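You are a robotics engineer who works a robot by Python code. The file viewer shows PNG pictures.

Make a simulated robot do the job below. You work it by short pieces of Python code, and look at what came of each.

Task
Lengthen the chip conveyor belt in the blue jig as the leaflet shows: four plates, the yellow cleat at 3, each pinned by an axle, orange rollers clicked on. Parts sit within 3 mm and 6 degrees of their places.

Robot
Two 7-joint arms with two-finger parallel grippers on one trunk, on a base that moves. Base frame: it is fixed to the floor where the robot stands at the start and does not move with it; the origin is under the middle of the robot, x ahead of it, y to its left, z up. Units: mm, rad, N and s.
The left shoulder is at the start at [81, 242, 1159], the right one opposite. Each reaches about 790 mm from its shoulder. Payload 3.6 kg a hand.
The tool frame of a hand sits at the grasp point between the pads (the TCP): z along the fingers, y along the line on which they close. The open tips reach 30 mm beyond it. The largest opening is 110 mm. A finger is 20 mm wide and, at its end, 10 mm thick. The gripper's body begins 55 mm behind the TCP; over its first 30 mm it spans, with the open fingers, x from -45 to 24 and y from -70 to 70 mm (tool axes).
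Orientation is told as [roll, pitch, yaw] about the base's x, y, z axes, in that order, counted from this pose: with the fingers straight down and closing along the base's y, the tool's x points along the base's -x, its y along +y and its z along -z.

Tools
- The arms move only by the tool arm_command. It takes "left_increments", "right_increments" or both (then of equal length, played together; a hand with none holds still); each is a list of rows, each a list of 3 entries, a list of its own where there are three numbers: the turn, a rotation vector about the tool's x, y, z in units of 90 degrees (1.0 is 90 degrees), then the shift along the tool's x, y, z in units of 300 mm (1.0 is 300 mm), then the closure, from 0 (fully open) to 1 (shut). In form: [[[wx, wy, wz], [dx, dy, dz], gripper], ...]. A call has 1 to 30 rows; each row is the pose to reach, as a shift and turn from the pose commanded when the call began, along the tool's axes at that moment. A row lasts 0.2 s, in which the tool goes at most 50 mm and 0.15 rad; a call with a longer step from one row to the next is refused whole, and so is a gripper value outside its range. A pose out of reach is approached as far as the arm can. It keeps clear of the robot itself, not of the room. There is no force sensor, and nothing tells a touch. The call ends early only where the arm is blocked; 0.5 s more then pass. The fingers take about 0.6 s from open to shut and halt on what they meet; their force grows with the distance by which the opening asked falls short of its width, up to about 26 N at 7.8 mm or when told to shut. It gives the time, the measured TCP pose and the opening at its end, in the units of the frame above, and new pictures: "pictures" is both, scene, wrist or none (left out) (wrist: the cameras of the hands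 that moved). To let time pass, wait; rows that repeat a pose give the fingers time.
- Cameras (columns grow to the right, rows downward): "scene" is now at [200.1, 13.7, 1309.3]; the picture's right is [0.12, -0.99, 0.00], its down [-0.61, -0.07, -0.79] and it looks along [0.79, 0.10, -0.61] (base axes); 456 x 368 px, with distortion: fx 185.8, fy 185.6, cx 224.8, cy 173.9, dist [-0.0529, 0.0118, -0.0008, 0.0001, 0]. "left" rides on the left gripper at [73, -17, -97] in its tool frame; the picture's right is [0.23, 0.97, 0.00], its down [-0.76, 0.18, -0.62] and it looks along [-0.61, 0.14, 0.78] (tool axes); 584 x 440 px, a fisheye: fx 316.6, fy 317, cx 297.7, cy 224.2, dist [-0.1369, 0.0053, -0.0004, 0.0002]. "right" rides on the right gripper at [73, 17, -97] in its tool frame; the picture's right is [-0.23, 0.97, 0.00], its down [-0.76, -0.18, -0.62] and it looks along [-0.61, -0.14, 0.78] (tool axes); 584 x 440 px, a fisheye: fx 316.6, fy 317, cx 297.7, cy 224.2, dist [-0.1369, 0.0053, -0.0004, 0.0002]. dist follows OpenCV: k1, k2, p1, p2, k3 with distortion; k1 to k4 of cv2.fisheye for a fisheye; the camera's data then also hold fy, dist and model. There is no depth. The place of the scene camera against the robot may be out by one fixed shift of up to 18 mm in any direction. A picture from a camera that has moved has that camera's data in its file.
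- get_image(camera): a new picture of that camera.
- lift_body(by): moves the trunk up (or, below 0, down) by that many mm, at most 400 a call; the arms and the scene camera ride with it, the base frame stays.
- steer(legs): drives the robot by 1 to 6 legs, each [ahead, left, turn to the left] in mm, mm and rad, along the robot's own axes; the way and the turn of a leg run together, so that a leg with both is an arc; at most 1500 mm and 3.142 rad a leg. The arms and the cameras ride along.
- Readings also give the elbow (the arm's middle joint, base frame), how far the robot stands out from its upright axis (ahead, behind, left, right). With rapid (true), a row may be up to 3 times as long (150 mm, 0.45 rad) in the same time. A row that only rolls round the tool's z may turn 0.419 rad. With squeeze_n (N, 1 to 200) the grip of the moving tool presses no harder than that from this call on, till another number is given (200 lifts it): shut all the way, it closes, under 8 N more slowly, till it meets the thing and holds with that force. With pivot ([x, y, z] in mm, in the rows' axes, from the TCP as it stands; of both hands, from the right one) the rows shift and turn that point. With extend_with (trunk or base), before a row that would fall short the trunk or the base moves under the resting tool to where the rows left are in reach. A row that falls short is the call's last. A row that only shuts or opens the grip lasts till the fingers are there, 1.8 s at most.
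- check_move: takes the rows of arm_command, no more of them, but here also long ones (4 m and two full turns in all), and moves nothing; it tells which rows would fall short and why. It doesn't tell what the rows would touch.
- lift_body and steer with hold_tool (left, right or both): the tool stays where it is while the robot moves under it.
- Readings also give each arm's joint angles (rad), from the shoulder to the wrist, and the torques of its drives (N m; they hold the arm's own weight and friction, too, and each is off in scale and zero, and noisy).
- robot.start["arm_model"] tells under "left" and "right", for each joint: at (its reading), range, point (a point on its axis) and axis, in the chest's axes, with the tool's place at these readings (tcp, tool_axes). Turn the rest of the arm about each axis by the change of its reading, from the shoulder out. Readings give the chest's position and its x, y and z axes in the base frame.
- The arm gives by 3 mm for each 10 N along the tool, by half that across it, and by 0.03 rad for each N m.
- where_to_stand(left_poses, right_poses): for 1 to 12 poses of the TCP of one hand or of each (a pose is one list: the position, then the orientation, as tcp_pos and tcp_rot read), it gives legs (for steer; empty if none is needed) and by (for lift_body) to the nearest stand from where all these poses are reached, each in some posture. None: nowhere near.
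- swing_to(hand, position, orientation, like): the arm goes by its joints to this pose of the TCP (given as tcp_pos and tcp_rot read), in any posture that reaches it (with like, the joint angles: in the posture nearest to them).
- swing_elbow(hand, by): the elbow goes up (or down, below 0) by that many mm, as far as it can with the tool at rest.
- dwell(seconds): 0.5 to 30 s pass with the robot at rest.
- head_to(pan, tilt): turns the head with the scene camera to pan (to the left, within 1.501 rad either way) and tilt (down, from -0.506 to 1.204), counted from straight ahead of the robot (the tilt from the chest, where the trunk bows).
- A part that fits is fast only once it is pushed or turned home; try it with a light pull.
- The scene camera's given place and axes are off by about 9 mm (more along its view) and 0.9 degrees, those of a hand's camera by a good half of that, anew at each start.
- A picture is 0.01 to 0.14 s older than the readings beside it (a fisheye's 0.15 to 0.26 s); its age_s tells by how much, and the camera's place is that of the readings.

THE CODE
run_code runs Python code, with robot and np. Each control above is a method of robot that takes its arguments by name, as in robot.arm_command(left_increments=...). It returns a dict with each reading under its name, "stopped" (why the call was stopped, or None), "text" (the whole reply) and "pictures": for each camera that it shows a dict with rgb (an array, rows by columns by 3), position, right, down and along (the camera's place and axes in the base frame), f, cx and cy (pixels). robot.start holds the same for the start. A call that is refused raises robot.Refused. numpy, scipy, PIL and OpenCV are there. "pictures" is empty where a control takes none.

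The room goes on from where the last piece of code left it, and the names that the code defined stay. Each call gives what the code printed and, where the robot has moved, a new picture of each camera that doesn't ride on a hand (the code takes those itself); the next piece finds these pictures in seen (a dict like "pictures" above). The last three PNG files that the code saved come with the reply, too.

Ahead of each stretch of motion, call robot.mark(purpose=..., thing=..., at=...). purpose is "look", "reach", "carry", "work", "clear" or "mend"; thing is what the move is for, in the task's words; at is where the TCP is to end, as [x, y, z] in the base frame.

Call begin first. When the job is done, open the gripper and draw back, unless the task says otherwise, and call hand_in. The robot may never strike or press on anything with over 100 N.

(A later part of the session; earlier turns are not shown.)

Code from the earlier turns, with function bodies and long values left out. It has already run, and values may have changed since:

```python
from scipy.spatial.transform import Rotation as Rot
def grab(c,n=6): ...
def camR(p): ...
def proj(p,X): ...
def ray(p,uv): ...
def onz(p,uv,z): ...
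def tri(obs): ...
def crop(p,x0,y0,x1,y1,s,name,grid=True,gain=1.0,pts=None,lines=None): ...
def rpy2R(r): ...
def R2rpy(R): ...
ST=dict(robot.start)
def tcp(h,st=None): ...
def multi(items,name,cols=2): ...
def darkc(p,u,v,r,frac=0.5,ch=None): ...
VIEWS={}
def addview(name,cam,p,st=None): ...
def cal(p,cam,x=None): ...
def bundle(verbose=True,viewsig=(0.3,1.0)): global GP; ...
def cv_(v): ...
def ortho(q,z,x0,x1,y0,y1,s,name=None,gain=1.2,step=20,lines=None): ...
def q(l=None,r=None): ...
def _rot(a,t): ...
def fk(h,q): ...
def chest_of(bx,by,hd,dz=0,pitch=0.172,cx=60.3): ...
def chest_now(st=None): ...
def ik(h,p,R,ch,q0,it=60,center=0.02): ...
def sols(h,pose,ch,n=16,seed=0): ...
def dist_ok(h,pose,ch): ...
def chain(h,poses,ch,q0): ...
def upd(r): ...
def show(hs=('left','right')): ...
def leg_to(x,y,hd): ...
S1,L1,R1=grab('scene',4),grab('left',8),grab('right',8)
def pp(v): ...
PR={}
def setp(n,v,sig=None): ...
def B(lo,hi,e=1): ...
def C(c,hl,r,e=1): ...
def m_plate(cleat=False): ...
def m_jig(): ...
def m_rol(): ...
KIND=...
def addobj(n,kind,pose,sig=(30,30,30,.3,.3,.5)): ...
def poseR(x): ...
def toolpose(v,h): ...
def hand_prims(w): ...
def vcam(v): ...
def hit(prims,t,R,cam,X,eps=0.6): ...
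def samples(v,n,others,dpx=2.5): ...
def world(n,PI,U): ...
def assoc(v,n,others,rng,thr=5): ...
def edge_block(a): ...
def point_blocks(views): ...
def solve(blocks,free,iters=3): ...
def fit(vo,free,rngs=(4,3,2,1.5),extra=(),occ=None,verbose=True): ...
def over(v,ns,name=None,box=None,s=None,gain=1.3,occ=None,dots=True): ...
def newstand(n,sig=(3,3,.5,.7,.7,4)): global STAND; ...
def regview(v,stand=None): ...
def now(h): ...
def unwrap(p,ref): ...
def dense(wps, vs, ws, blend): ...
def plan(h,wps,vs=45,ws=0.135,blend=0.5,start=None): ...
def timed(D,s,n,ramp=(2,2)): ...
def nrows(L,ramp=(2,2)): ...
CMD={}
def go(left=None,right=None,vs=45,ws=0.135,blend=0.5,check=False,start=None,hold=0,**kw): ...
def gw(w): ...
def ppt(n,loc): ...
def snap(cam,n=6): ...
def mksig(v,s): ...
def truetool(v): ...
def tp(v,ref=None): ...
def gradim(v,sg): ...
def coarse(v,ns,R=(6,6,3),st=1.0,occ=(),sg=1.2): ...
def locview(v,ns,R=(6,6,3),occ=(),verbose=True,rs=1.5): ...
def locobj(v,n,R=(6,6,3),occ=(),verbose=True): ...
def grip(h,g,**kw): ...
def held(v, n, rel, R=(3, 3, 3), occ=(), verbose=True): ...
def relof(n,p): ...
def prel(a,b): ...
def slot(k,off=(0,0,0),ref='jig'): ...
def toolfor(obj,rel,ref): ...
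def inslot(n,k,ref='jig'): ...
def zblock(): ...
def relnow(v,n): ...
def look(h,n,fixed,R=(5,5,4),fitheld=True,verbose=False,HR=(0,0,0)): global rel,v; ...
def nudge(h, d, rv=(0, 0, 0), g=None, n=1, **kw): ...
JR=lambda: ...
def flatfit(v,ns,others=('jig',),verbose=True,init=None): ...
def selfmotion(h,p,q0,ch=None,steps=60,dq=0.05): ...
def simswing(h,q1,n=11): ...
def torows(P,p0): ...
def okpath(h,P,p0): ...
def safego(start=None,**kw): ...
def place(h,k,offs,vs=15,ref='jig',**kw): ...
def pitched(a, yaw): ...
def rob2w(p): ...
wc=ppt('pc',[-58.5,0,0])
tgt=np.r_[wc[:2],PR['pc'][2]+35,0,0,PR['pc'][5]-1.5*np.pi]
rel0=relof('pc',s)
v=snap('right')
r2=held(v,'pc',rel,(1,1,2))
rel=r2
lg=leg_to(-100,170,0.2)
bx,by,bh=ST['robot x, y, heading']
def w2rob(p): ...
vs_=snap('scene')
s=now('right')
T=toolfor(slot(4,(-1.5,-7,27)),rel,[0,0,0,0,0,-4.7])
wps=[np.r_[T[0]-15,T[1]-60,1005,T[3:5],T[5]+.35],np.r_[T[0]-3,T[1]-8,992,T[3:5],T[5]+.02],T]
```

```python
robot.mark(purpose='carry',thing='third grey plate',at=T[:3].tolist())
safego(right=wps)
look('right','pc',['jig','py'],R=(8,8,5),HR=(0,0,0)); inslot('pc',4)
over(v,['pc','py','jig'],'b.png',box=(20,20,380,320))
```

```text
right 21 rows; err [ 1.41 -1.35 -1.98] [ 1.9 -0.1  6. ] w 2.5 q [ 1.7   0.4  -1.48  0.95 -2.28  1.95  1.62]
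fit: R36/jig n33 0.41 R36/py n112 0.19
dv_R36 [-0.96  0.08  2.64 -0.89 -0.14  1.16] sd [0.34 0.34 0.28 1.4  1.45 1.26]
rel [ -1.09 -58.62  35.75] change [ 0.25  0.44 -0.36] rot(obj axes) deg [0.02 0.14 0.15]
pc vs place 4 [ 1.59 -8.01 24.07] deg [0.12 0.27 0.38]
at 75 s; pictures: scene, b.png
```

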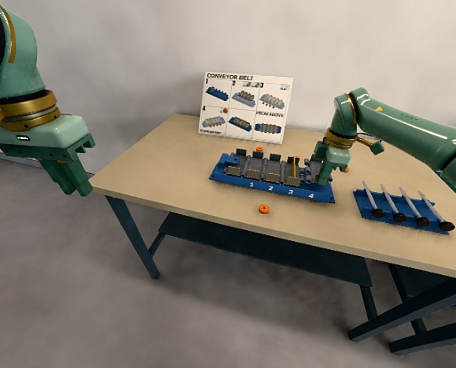

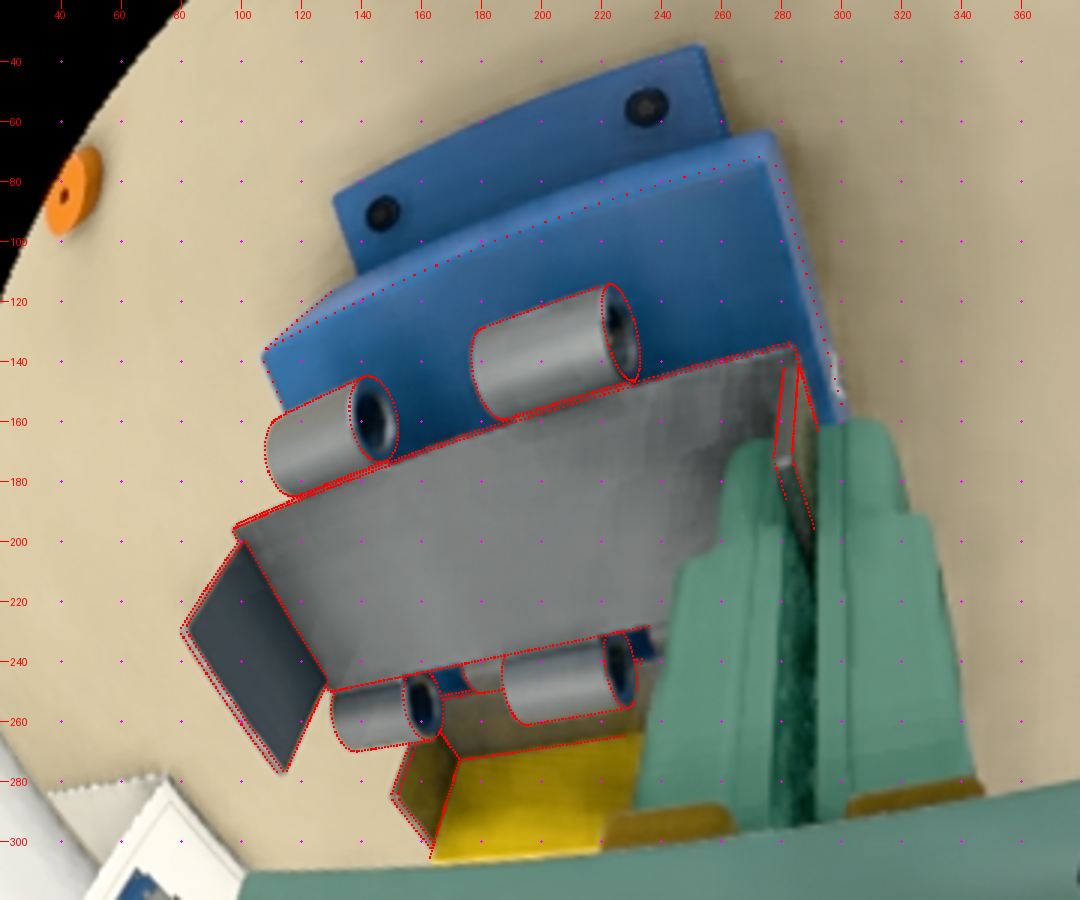

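```python
def m_jig():
    P=PR['sh_plate'][0];Rk=PR['sh_plate'][5]; W,yl,yr,t0,t1,tw,th,b0,b1,bw,bh,c0,cw,chh,H,fw,fl,ft=PR['sh_jig']
    o=m_plate()+[B([-W,yr,-Rk-H],[W,yl,-Rk],2)]+[B([t0,-P*k-tw,-Rk-20],[t1,-P*k+tw,th],2) for k in(1,2,3,4)]
    o+=[B([-bw,b0,-Rk],[bw,b1,bh],2),B([-cw,c0,chh-8],[cw,b0,chh],2),B([-fw,yr-fl,-Rk-H],[fw,yl+fl,-Rk-H+ft],2)]
    return o
KIND['jig']=(m_jig,['sh_plate','sh_jig'])
x=PR['sh_jig'].copy(); x[0]=58.3; x[3]=61
setp('sh_jig',np.r_[x,45,48,24,5],[1,1,1,.3,1,1,1,1,1,1,1,1,1,1,.3,3,3,1.5])
print(list(VIEWS))
VO2={'L11':['jig'],'L19':['jig'],'L20':['jig'],'L29':['jig'],'S1':['jig'],'S0':['jig'],'R0':['jig'],'L0':['jig'],'R1':['jig']}
for rg in (4,3,2,1.5):
    As=[assoc(w,'jig',['jig']+({'L11':['pa'],'L19':['pa','pb'],'L20':['pa','pb'],'L29':['pa','pb','py']}.get(w,[])),rg) for w in VO2]
    As+=[assoc(w,n,['jig','pa','pb']+(['py'] if w=='L29' else []),rg) for w,n in [('L11','pa'),('L19','pa'),('L19','pb'),('L29','pa'),('L29','pb'),('L29','py')]]
    sd=solve([edge_block(a) for a in As if a],['sh_jig']+['dv_'+w for w in VO2],2)
print(PR['sh_jig'],sd['sh_jig'])
locview(v,['jig','py'],R=(2,2,2),occ=['pc'],rs=3); rel=held(v,'pc',rel,(0,0,0),verbose=False); inslot('pc',4)
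over(v,['pc','py','jig'],'b.png',box=(90,20,320,320)); over('L29',['jig','pa','pb','py'],'a.png',box=(100,0,584,300))
```

```text
['S0', 'L0', 'R0', 'S1', 'L1', 'R1', 'L2', 'S3', 'L4', 'L5', 'L6', 'L7', 'L8', 'L9', 'L10', 'L11', 'L12', 'L13', 'L14', 'L15', 'L16', 'L17', 'L18', 'L19', 'L20', 'L21', 'L22', 'L23', 'L24', 'L25', 'L26', 'L27', 'L28', 'L29', 'R30', 'S31', 'R32', 'R33', 'R34', 'S35', 'R36']
[  59.46   67.66 -310.24   62.08   63.13   10.88   17.96   41.98   62.7    29.59   17.68   -2.16   19.67   17.59   45.01   50.3    25.3     4.74] [0.04 0.12 0.14 0.14 0.28 0.08 0.34 0.09 0.12 0.1  0.13 0.1  0.07 0.12 0.29 0.16 0.14 0.38]
fit: R36/jig n73 0.34 R36/py n100 0.20
dv_R36 [ 0.56  0.21  1.71 -1.38 -2.9   6.8 ] sd [0.45 0.57 0.27 2.22 2.26 1.49]
pc vs place 4 [ 0.27 -8.52 24.9 ] deg [0.2  0.4  0.04]
at 75 s; pictures: b.png, a.png
```

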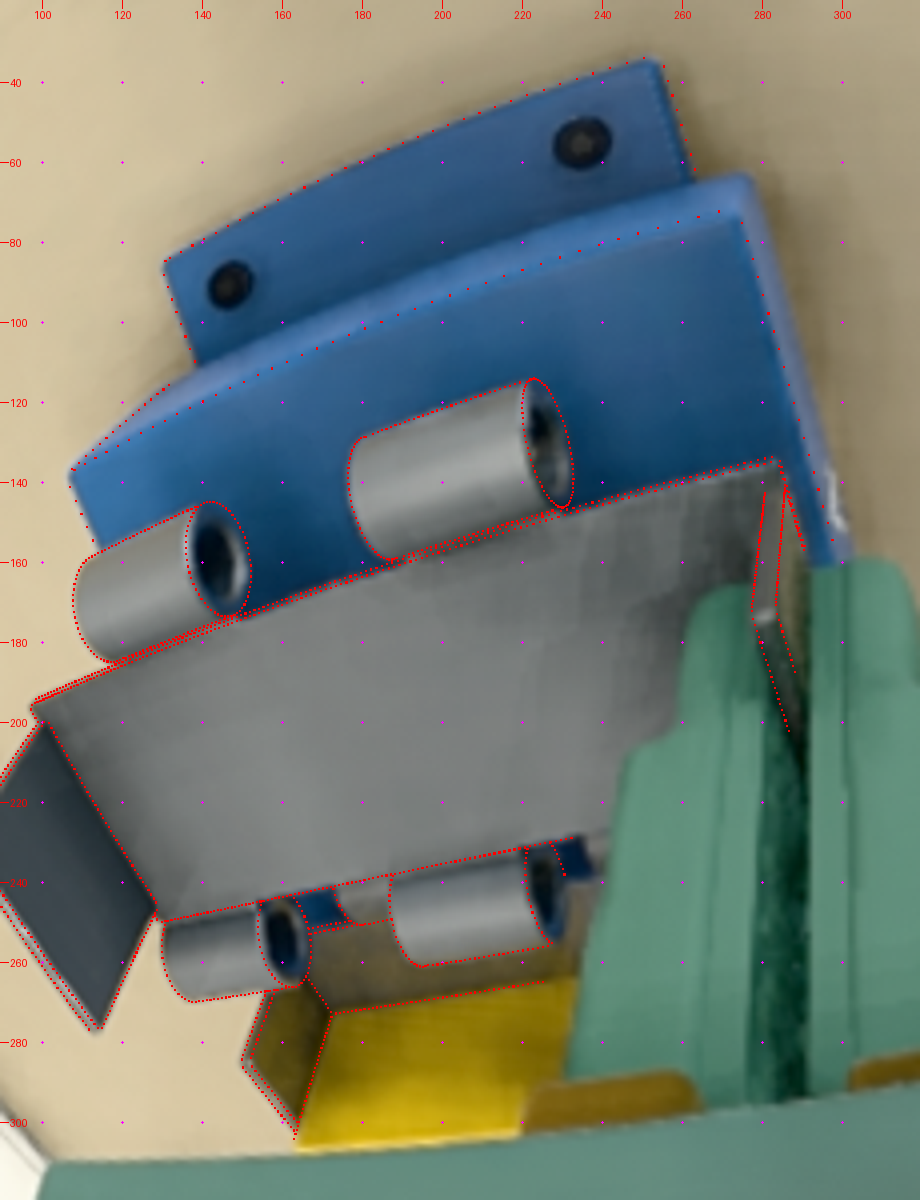

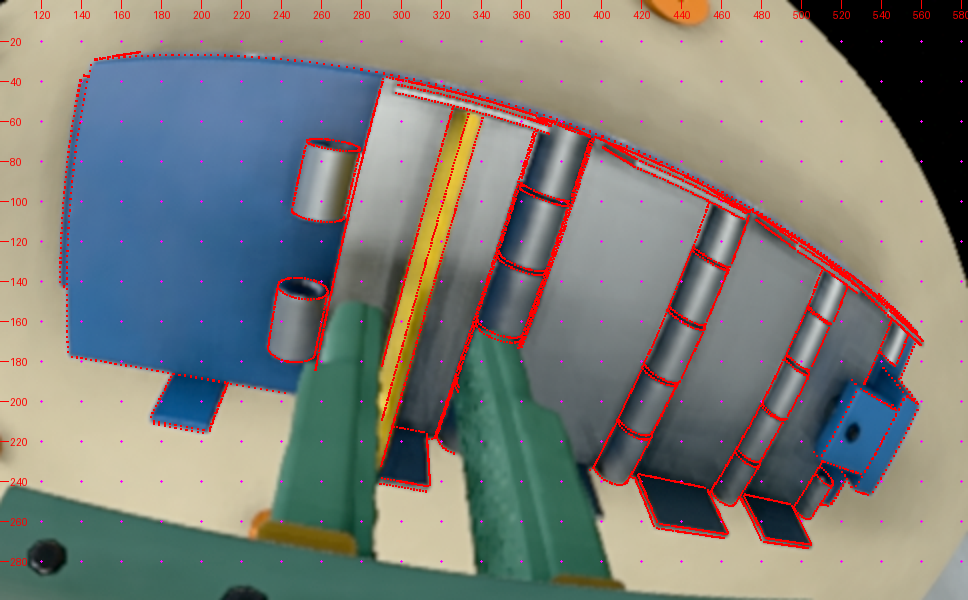

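```python
PR['sh_jig'][3]=61
place('right',4,[(-1.5,-8,16)],vs=8)
look('right','pc',['jig','py'],R=(4,4,3)); locview(v,['jig','py'],R=(1,1,1),occ=['pc'],rs=3); rel=held(v,'pc',rel,(0,0,0),verbose=False); inslot('pc',4)
over(v,['pc','py','jig'],'b.png',box=(70,20,320,320))
```

```text
right 3 rows; err [-1.86  0.58  1.64] [-0.5  1.2  1.7] w 2.5 q [ 1.68  0.41 -1.48  0.98 -2.29  1.94  1.65]
fit: R37/jig n76 0.43 R37/py n85 0.43
dv_R37 [-1.82  2.26  0.43  0.83 -1.9   1.96] sd [0.28 0.34 0.25 1.35 1.36 1.09]
rel [ -1.15 -58.77  35.95] change [-0.07 -0.17  0.24] rot(obj axes) deg [-0.01 -0.15 -0.06]
fit: R37/jig n76 0.38 R37/py n85 0.44
dv_R37 [-1.3   3.05  0.57  3.62 -4.31  3.9 ] sd [0.43 0.53 0.3  2.19 2.27 1.5 ]
pc vs place 4 [-1.51 -7.8  17.36] deg [-0.24 -0.1  -0.26]
at 76 s; pictures: scene, b.png
```

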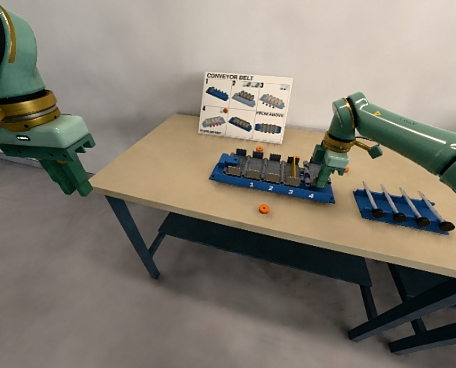

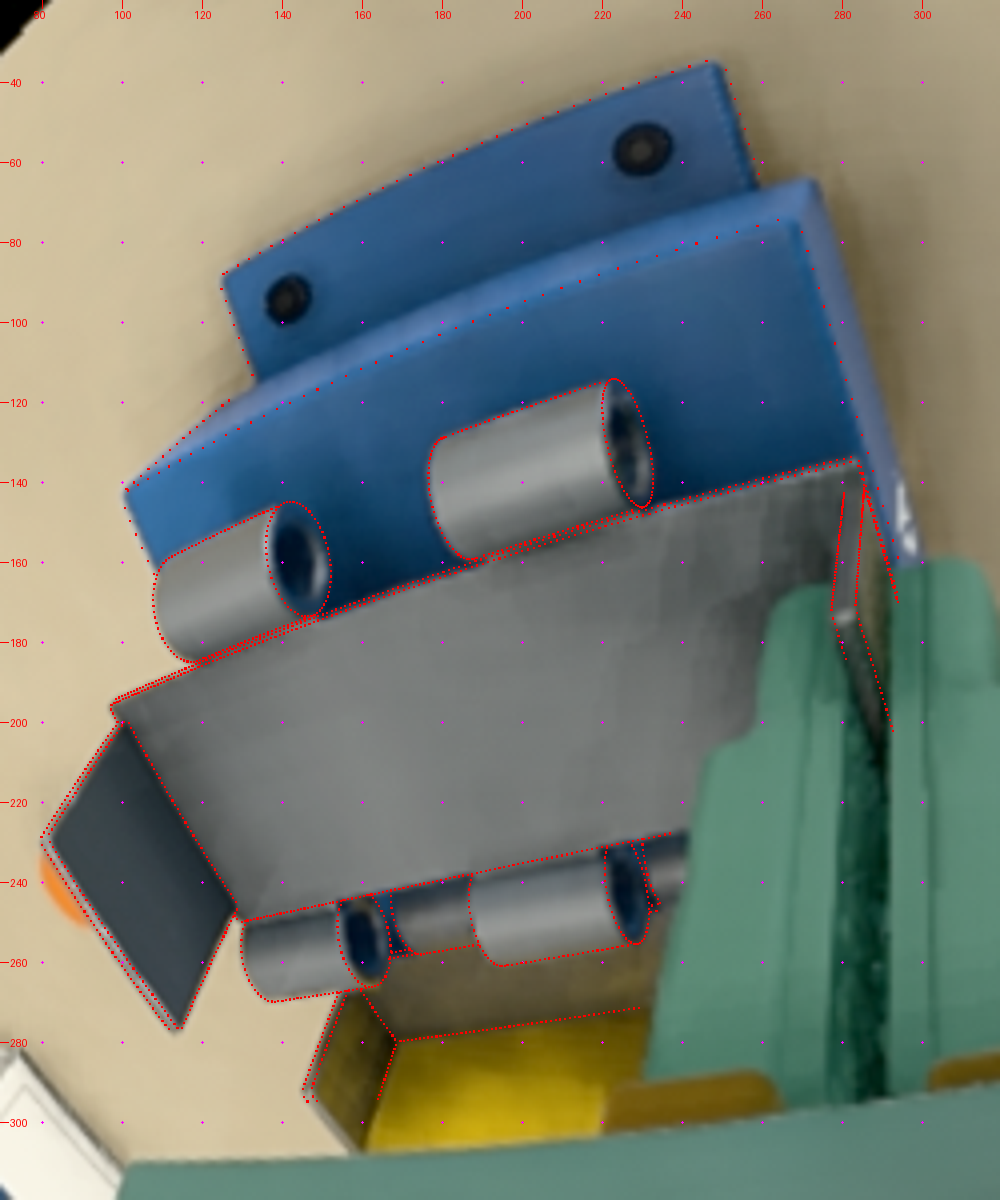

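```python
def look2(h,n,fixed,R=(4,4,3)):
    global rel
    look(h,n,fixed,R=R,fitheld=False); locview(v,fixed,R=(1,1,1),occ=[n],rs=3,verbose=False); r2=held(v,n,rel,(0,0,0),verbose=False); prel(r2,rel); rel=r2
place('right',4,[(0.6,-8,15.5),(1.7,-8,14.5),(1.5,-7.5,9)],vs=4,blend=.2)
look2('right','pc',['jig','py']); inslot('pc',4)
over(v,['pc','py','jig'],'b.png',box=(70,20,320,320))
```

```text
right 4 rows; err [-2.46  0.66  1.05] [-3.  -0.6  0.7] w 2.5 q [ 1.67  0.41 -1.48  0.96 -2.29  1.92  1.65]
fit: R38/jig n81 0.15 R38/py n131 0.83
dv_R38 [-1.68  1.38 -0.27  1.7  -0.44  1.54] sd [0.25 0.3  0.21 1.3  1.33 1.04]
rel [ -1.03 -58.58  35.69] change [ 0.12  0.18 -0.25] rot(obj axes) deg [-0.19  0.07 -0.03]
pc vs place 4 [ 0.58 -8.46 11.4 ] deg [-0.41  0.11 -0.09]
at 77 s; pictures: scene, b.png
```

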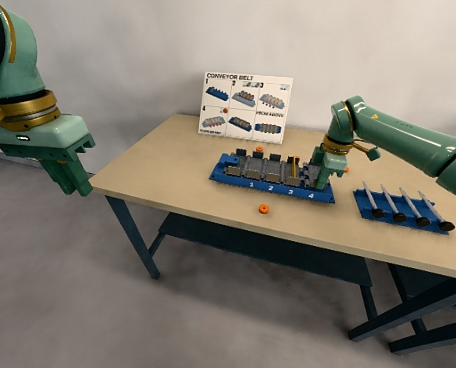

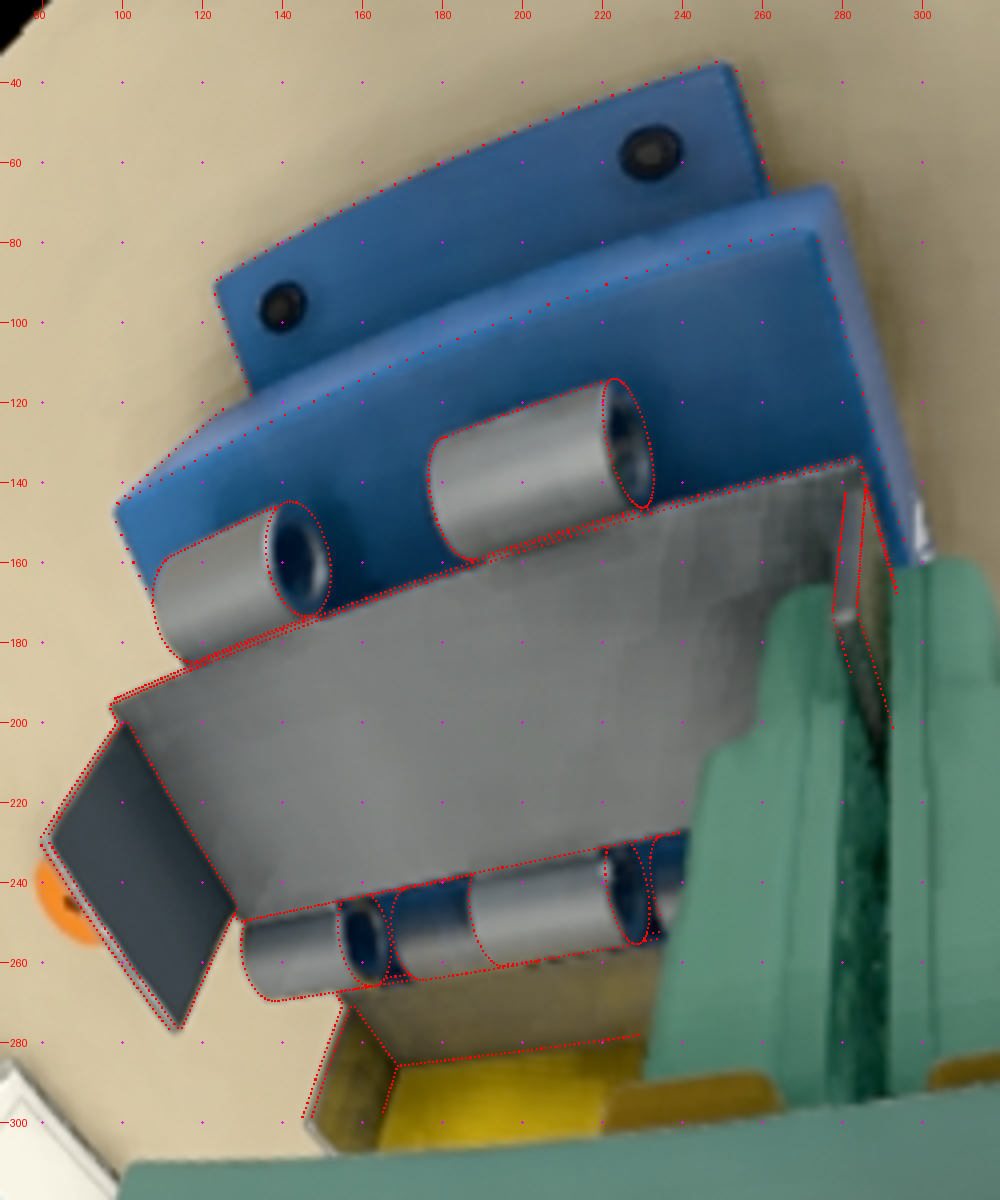

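```python
py_keep=PR['py'].copy()
for w in ('R36','R37','R38'):
    t,Rt=truetool(w); setp('pc',np.r_[t+Rt@rel[0],Rot.from_matrix(Rt@rel[1]).as_euler('xyz')])
    fit({w:['jig']},['dv_'+w],(2,1.5),occ=['py','pc'],verbose=False); held(w,'pc',rel,(0,0,0),verbose=False)
    setp('py',py_keep,[2,2,.05,.0005,.0005,.002]); fit({w:['py']},['py'],(3,2,1.5),occ=['jig','pc'],verbose=False)
    print(w); inslot('py',3); inslot('pc',4)
g=dict(gain=1.5)
multi([(VIEWS[w]['p'],125,215,255,305,9,g) for w in('R37','R38')],'a.png',cols=1)
print(ST['right_joint torques'])
```

```text
R36
py vs place 3 [ 0.25  2.42 -0.02] deg [-0.02 -0.01  0.05]
pc vs place 4 [-0.22 -8.38 25.51] deg [0.13 0.46 0.42]
R37
py vs place 3 [ 1.39  3.57 -0.01] deg [-0.02 -0.01  0.  ]
pc vs place 4 [-2.12 -7.91 18.94] deg [-0.17  0.   -0.03]
R38
py vs place 3 [ 0.96  1.73 -0.01] deg [-0.02 -0.01  0.13]
pc vs place 4 [ 0.37 -8.64 11.73] deg [-0.26  0.07  0.06]
[21.04, -0.36, 6.59, 0.61, -0.1, -0.29, -0.14]
at 77 s; pictures: a.png
```

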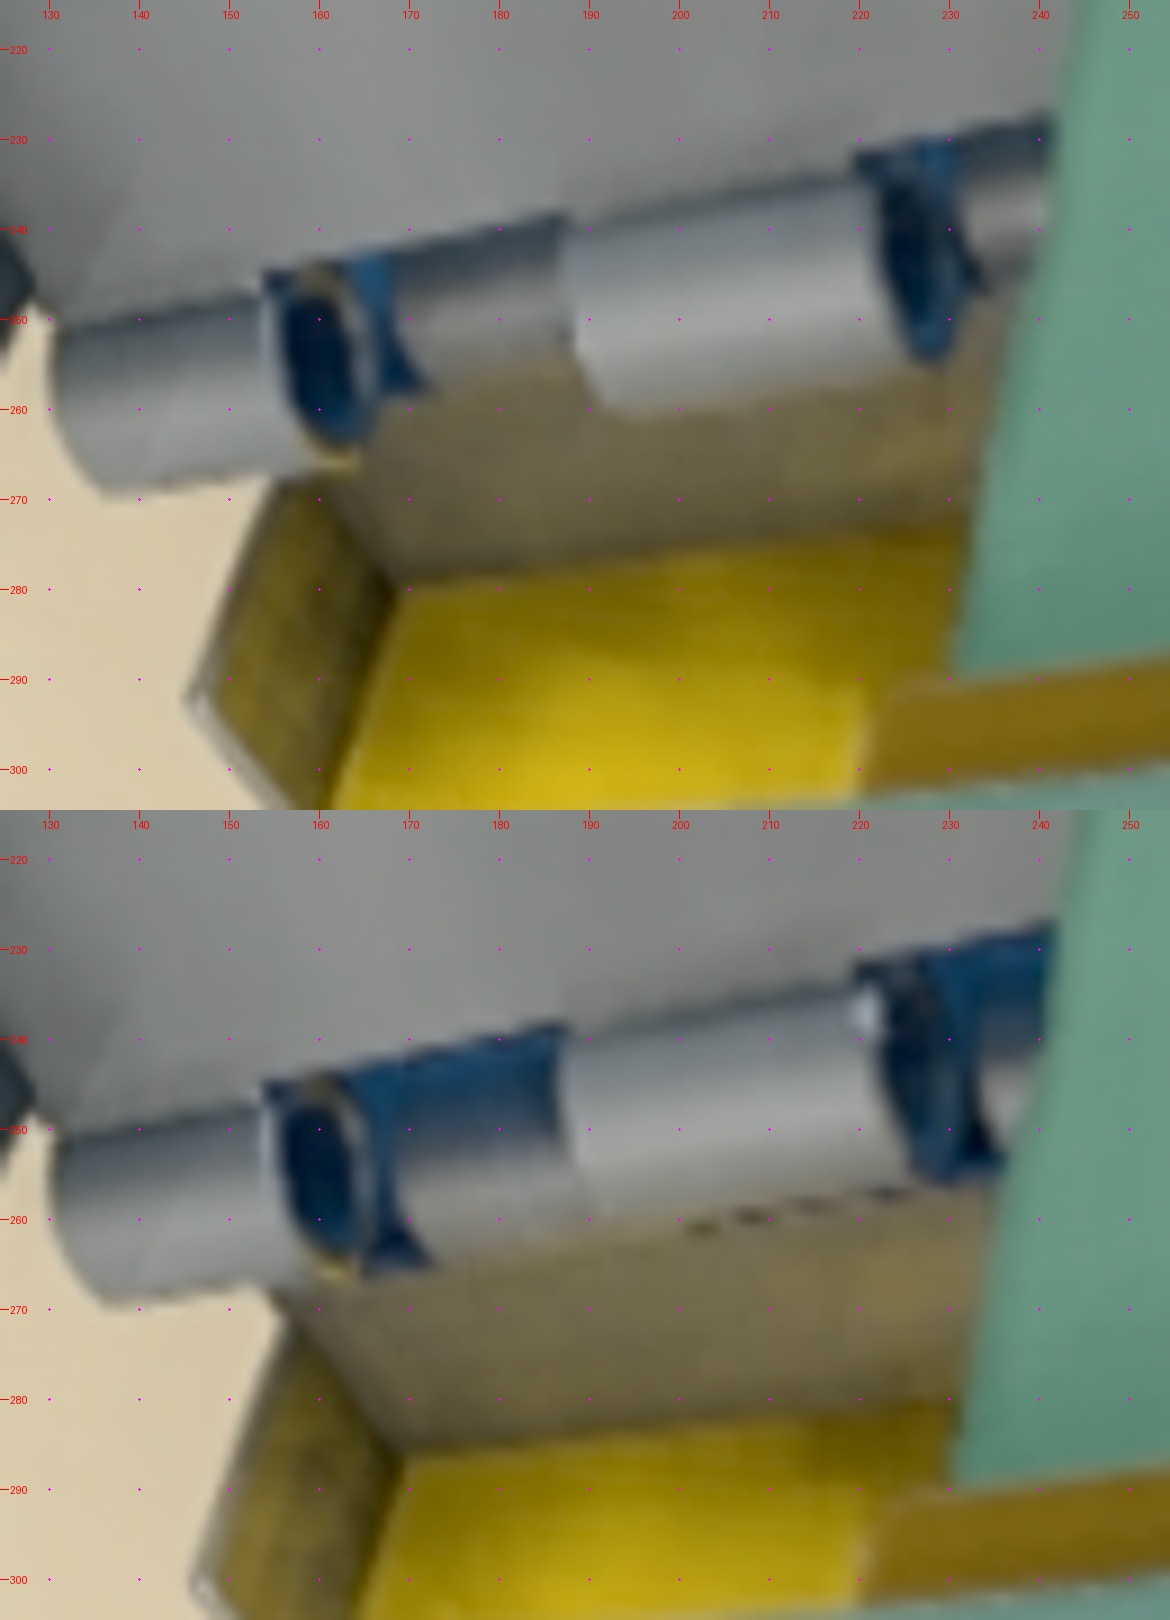

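```python
setp('py',py_keep)
nudge('right',JR()@[0.1,0.5,-4.5],n=2)
look2('right','pc',['jig','py']); inslot('pc',4)
o=JR().T@(PR['pc'][:3]-slot(4)[0])
if o[2]<9:
    place('right',4,[(0.5,-2.5,2.2),(0.5,0.3,0.3)],vs=4,blend=.25)
    look2('right','pc',['jig','py']); inslot('pc',4)
over(v,['pc','py','jig'],'b.png',box=(70,20,320,320))
```

```text
fit: R39/jig n83 0.32 R39/py n186 0.53
dv_R39 [-2.94  0.09  0.69  1.36 -1.48  1.95] sd [0.23 0.29 0.19 1.28 1.31 0.98]
rel [ -1.08 -58.57  35.69] change [-0.04  0.01 -0.01] rot(obj axes) deg [ 0.05 -0.01 -0.04]
pc vs place 4 [ 0.92 -7.33  4.73] deg [-0.41 -0.1  -0.2 ]
right 4 rows; err [-2.68 -0.    0.28] [-1.9 -6.2  7.6] w 2.5 q [ 1.65  0.39 -1.47  0.95 -2.29  1.89  1.66]
fit: R40/jig n83 0.42 R40/py n207 0.43
dv_R40 [-1.31 -0.41  0.57  1.94 -1.83  3.47] sd [0.23 0.27 0.17 1.24 1.3  0.96]
rel [ -1.32 -58.86  36.11] change [-0.25 -0.29  0.42] rot(obj axes) deg [-0.15 -0.14 -0.07]
pc vs place 4 [ 0.73 -0.18 -0.06] deg [-0.07 -0.16 -0.04]
at 79 s; pictures: scene, b.png
```

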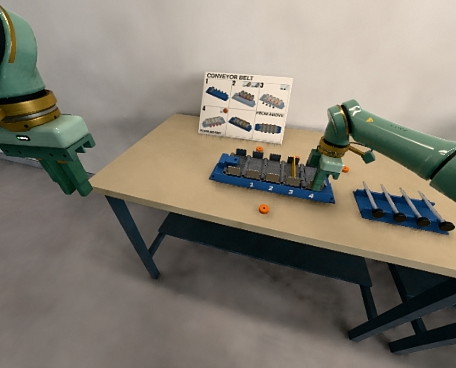

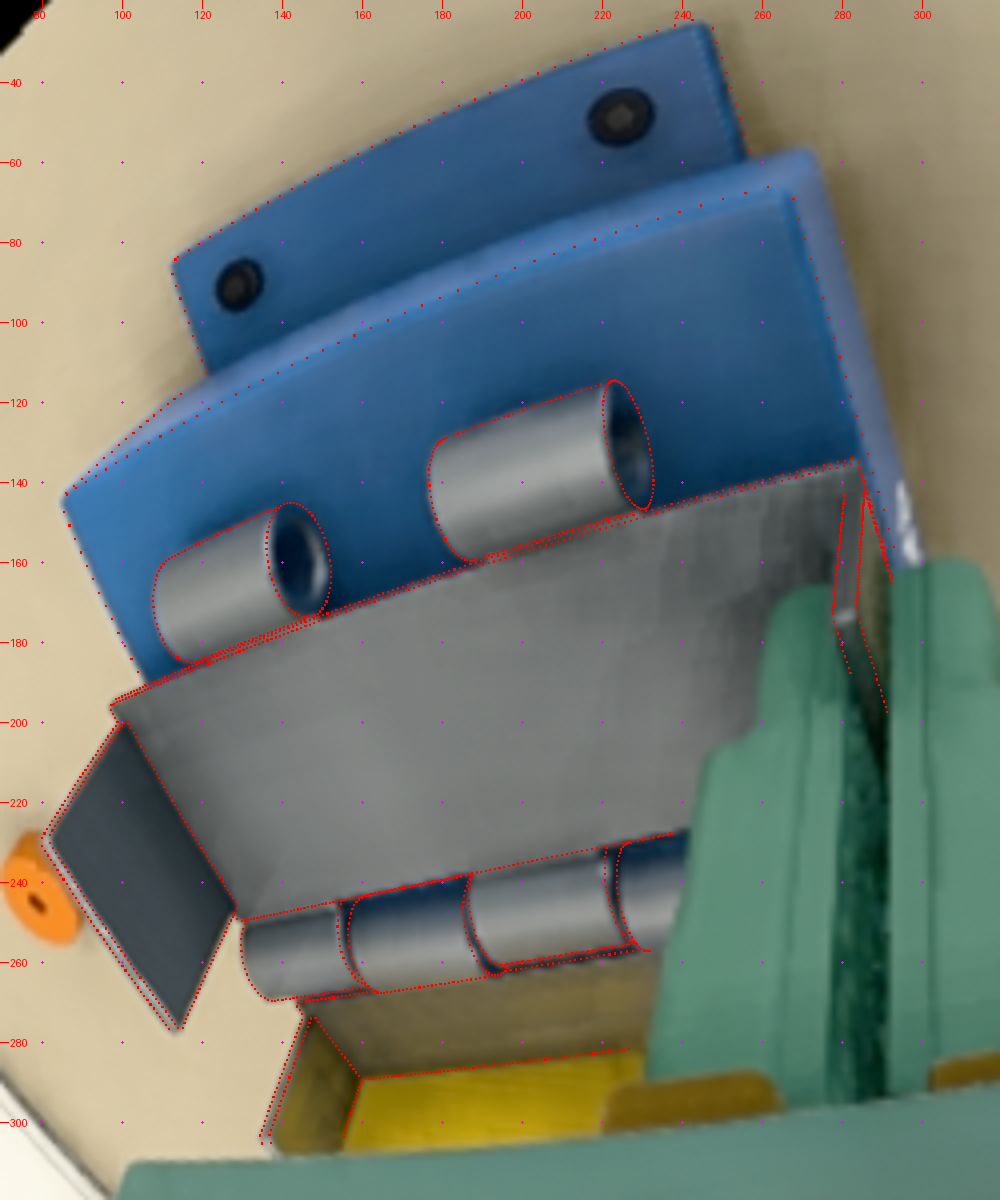

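```python
nudge('right',JR()@[0,1.1,0])
look2('right','pc',['jig','py']); inslot('pc',4); flatfit(v,{'pc':4,'py':3},others=('jig',))
over(v,['pc','py','jig'],'b.png',box=(110,200,270,310),dots=False)
```

```text
fit: R41/jig n79 0.49 R41/py n167 0.42
dv_R41 [-1.19 -0.41  1.08  0.79 -1.47  2.1 ] sd [0.24 0.27 0.18 1.23 1.32 0.97]
rel [ -1.33 -58.91  36.16] change [-0.   -0.05  0.06] rot(obj axes) deg [-0.07  0.   -0.03]
pc vs place 4 [ 0.71  0.81 -0.09] deg [-0.12 -0.1  -0.02]
fit: R41/pc n569 0.30 R41/py n145 0.38 R41/jig n83 0.13
pc [630.83  98.65 900.09] deg [-0.   -0.    3.63] sd [0.14 0.13 0.05] [0.03 0.03 0.11]
py [626.77 162.62 900.09] deg [ 0.01 -0.    4.09] sd [0.25 0.21 0.05] [0.03 0.03 0.19]
dv_R41 [-0.6   1.17  0.31  6.63  1.38  2.62] sd [0.26 0.34 0.2  1.42 1.67 1.56]
pc vs place 4 [0.33 0.94 0.  ] deg [-0.   -0.    0.35]
py vs place 3 [-0.06  1.55  0.01] deg [ 0.01 -0.    0.81]
at 79 s; pictures: scene, b.png
```

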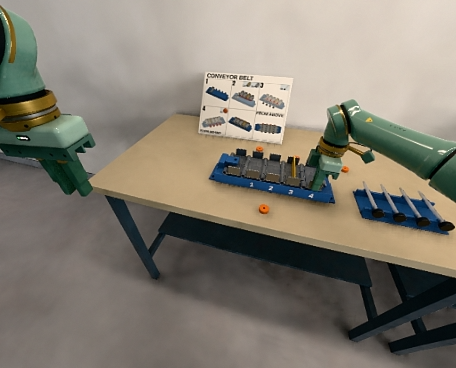

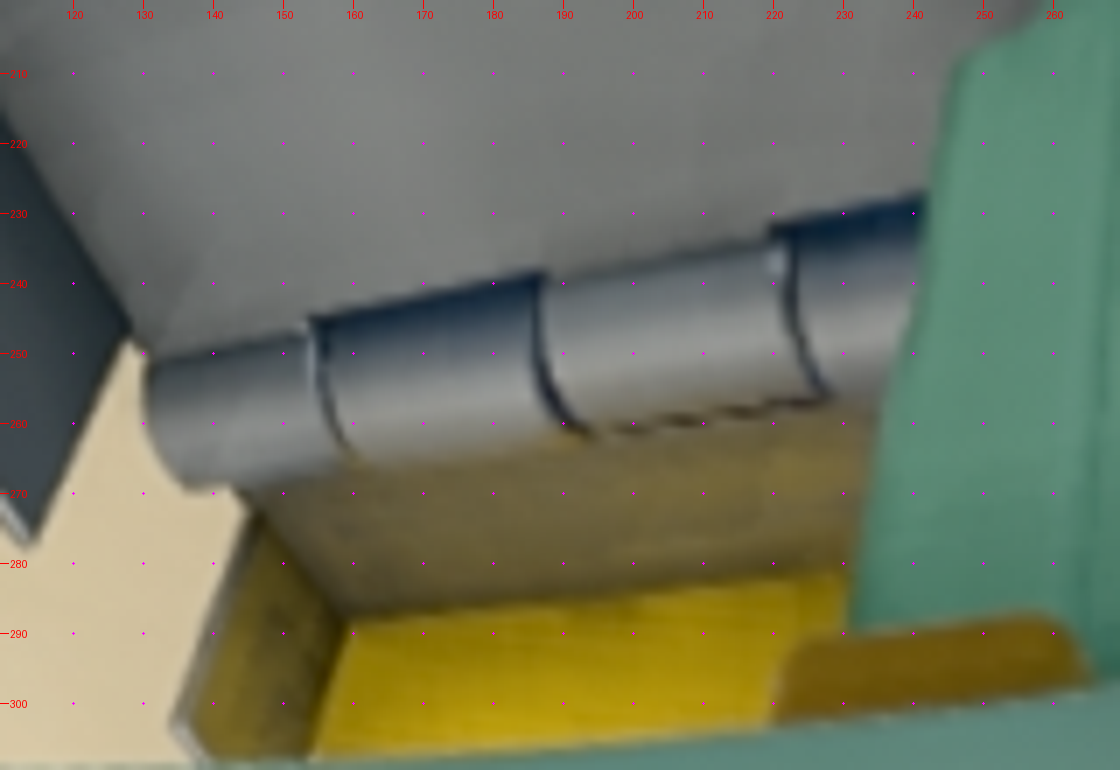

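```python
setp('py',py_keep)
s=tp(v,CMD['right'])
robot.mark(purpose='clear',thing='third grey plate',at=[s[0],s[1],990])
grip('right',gw(22))
safego(right=[np.r_[s[:2],990,s[3:]]],start={'right':s},vs=30)
v1=snap('right'); locview(v1,['jig','py','pc'],rs=3,verbose=False,occ=['pb']); flatfit(v1,{'pc':4},others=('jig','py'),verbose=False)
crop(VIEWS['R30']['p'],45,0,195,135,8,'a.png',gain=1.2)
over(v1,['pc','py','jig'],'b.png',box=(0,0,584,320),s=2,dots=False)
crop(R1,45,115,145,240,9,'c.png',gain=1.2)
```

```text
width 21.8
right 4 rows; err [-1.89  1.19 -0.1 ] [-4.3 -2.1 -0.9] w 21.8 q [ 1.75  0.39 -1.49  0.95 -2.27  2.    1.61]
pc vs place 4 [ 0.1   0.55 -0.04] deg [-0.   -0.    0.29]
at 81 s; pictures: scene, a.png, b.png, c.png
```

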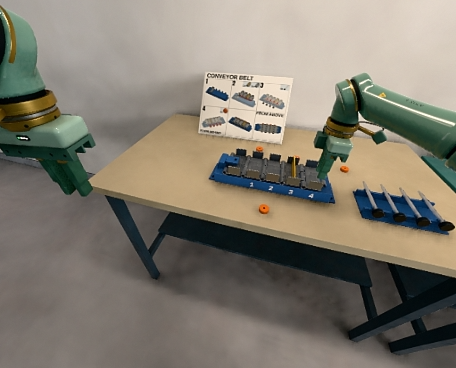

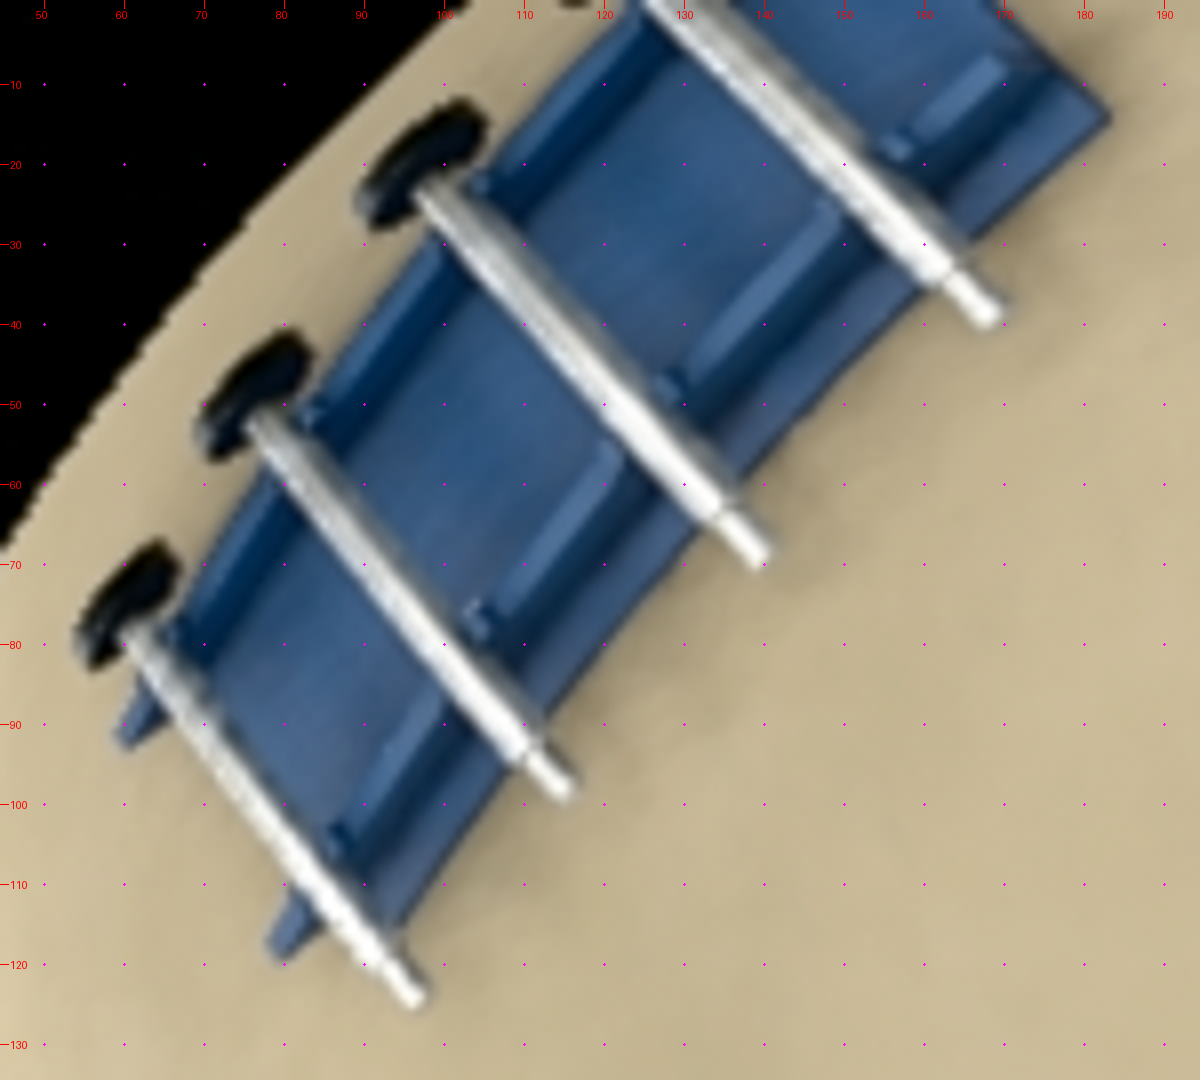

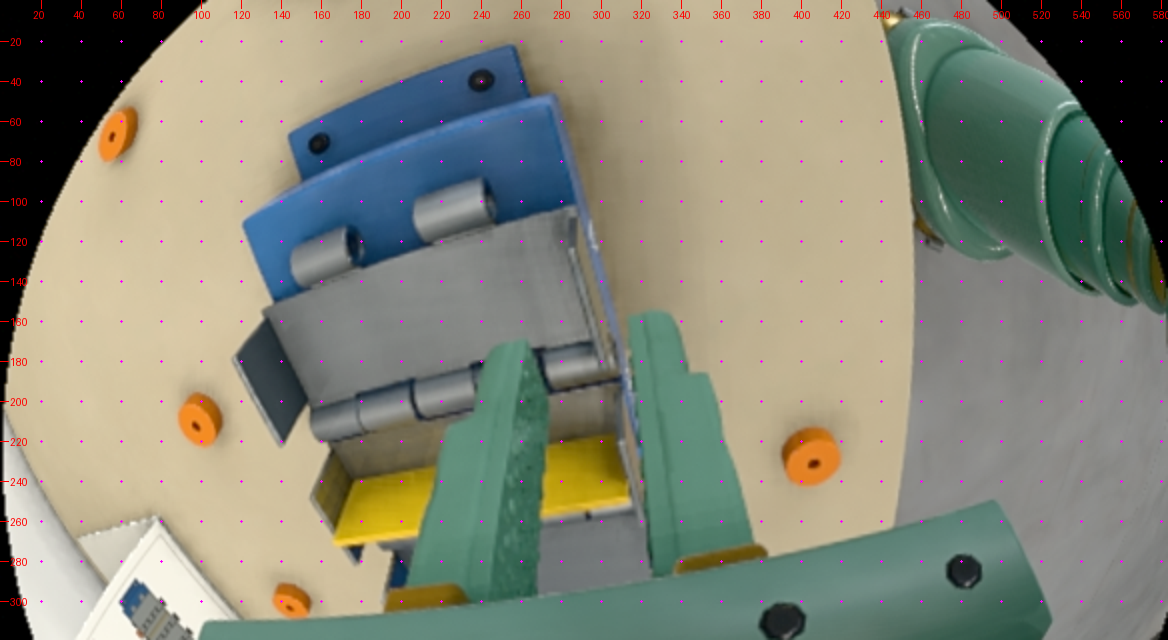

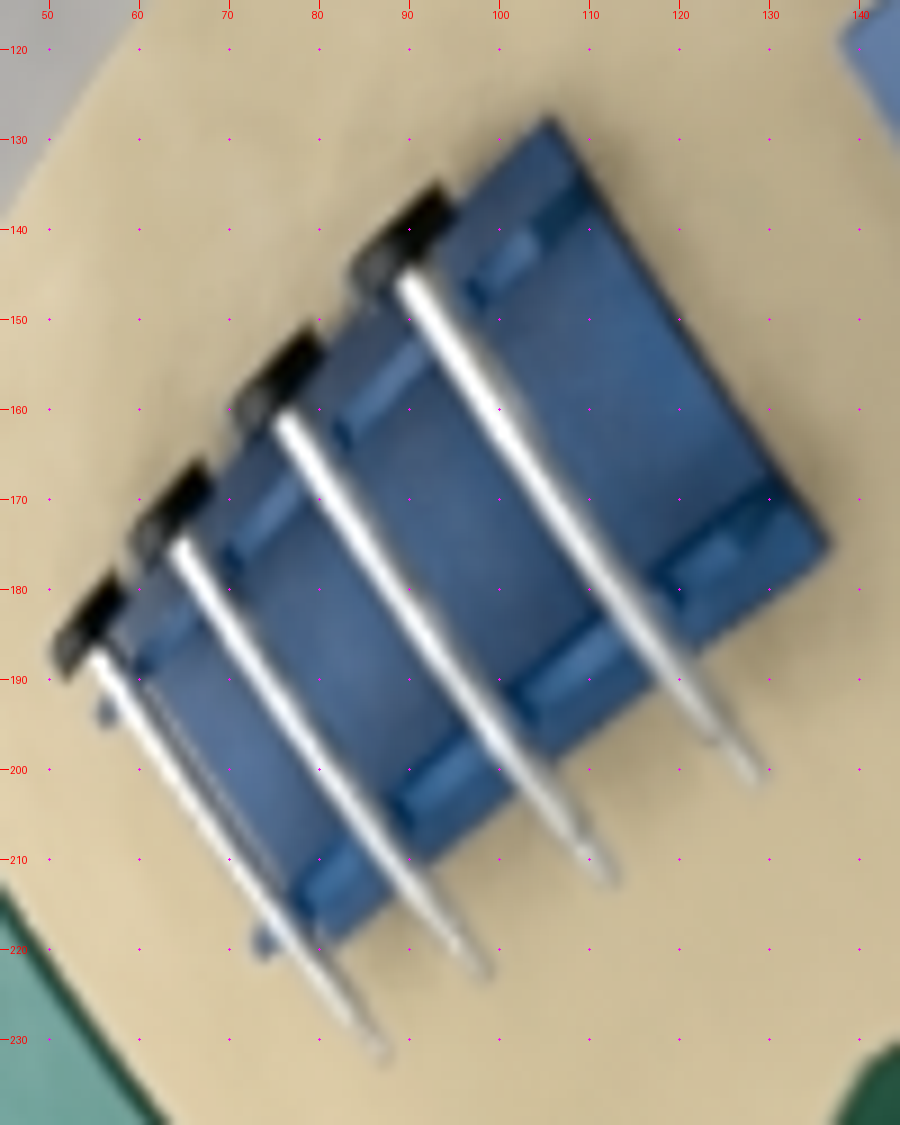

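```python
setp('sh_axle',[15,10,4.2,128,2.6,146],[2,2,1,8,1,8])
def m_axle():
    rh,hh,rs,Ls,rt,Lt=PR['sh_axle']
    return [C([-hh/2,0,0],hh/2,rh),C([Ls/2,0,0],Ls/2,rs),C([(Ls+Lt)/2,0,0],(Lt-Ls)/2,rt)]
KIND['axle']=(m_axle,['sh_axle'])
for k in (1,2,3,4): print(PR['pt_head%d'%k],PR['pt_tip%d'%k],np.linalg.norm(PR['pt_head%d'%k]-PR['pt_tip%d'%k]))
axs=['a1','a2','a3','a4']; yj=PR['jig'][5]
for k,n in enumerate(axs):
    tip=PR['pt_tip%d'%(k+1)].copy(); tip[2]=879
    addobj(n,'axle',np.r_[tip-146*np.array([np.cos(yj),np.sin(yj),0]),0,0,yj],[10,10,6,1e-6,.003,.02])
def zb2(): return (lambda:np.array([PR[n][2]-PR['a1'][2] for n in axs[1:]])/0.1,axs,5.)
VA={w:axs for w in('S0','L0','R0','S1','R1','R30','S35')}
fit(VA,axs,(5,4,3),extra=[zb2()],verbose=False)
fit(VA,axs+['sh_axle','dv_R30'],(3,2,1.5,1.5),extra=[zb2()])
over('R30',axs,'a.png');over('R0',axs,'b.png');over('S0',axs,'c.png')
```

```text
[543.48 -87.96 885.31] [697.94 -81.24 878.98] 154.72816666889742
[ 546.22 -143.69  886.37] [ 699.   -137.1   880.56] 153.03308242984718
[ 548.32 -201.16  887.86] [ 702.45 -196.47  881.02] 154.3603498574272
[ 550.96 -256.31  888.55] [ 707.44 -254.25  878.9 ] 156.7978906179087
fit: S0/a1 n54 0.46 S0/a2 n55 0.44 S0/a3 n54 0.41 S0/a4 n59 0.49 L0/a1 n87 0.35 L0/a2 n75 0.32 L0/a3 n66 0.30 L0/a4 n38 0.56 R0/a1 n113 0.72 R0/a2 n111 0.67 R0/a3 n109 0.55 R0/a4 n107 0.33 S1/a1 n52 0.44 S1/a2 n31 0.40 S1/a3 n19 0.42 S1/a4 n5 0.23 R1/a1 n98 0.57 R1/a2 n92 0.50 R1/a3 n87 0.36 R1/a4 n82 0.38 R30/a1 n85 0.29 R30/a2 n110 0.29 R30/a3 n118 0.31 R30/a4 n117 0.41 S35/a1 n50 0.28 S35/a2 n52 0.28 S35/a3 n50 0.42 S35/a4 n45 0.36
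a1 [555.88 -88.38 882.28] deg [ 0.   -0.07  3.45] sd [0.21 0.18 0.18] [0.   0.14 0.15]
a2 [ 559.17 -144.76  882.29] deg [ 0.   -0.07  3.12] sd [0.23 0.19 0.19] [0.   0.14 0.15]
a3 [ 562.56 -203.88  882.28] deg [ 0.   -0.11  3.08] sd [0.24 0.21 0.19] [0.   0.14 0.18]
a4 [ 566.18 -260.76  882.27] deg [ 0.   -0.1   3.18] sd [0.24 0.23 0.19] [0.   0.14 0.2 ]
sh_axle [ 13.82  11.22   3.34 124.95   1.92 139.27] sd [0.13 0.24 0.05 0.38 0.16 0.35]
dv_R30 [ 1.57  2.13 -1.02  0.57  1.1   3.  ] sd [0.82 1.34 1.23 2.53 2.51 2.04]
at 81 s; pictures: a.png, b.png, c.png
```

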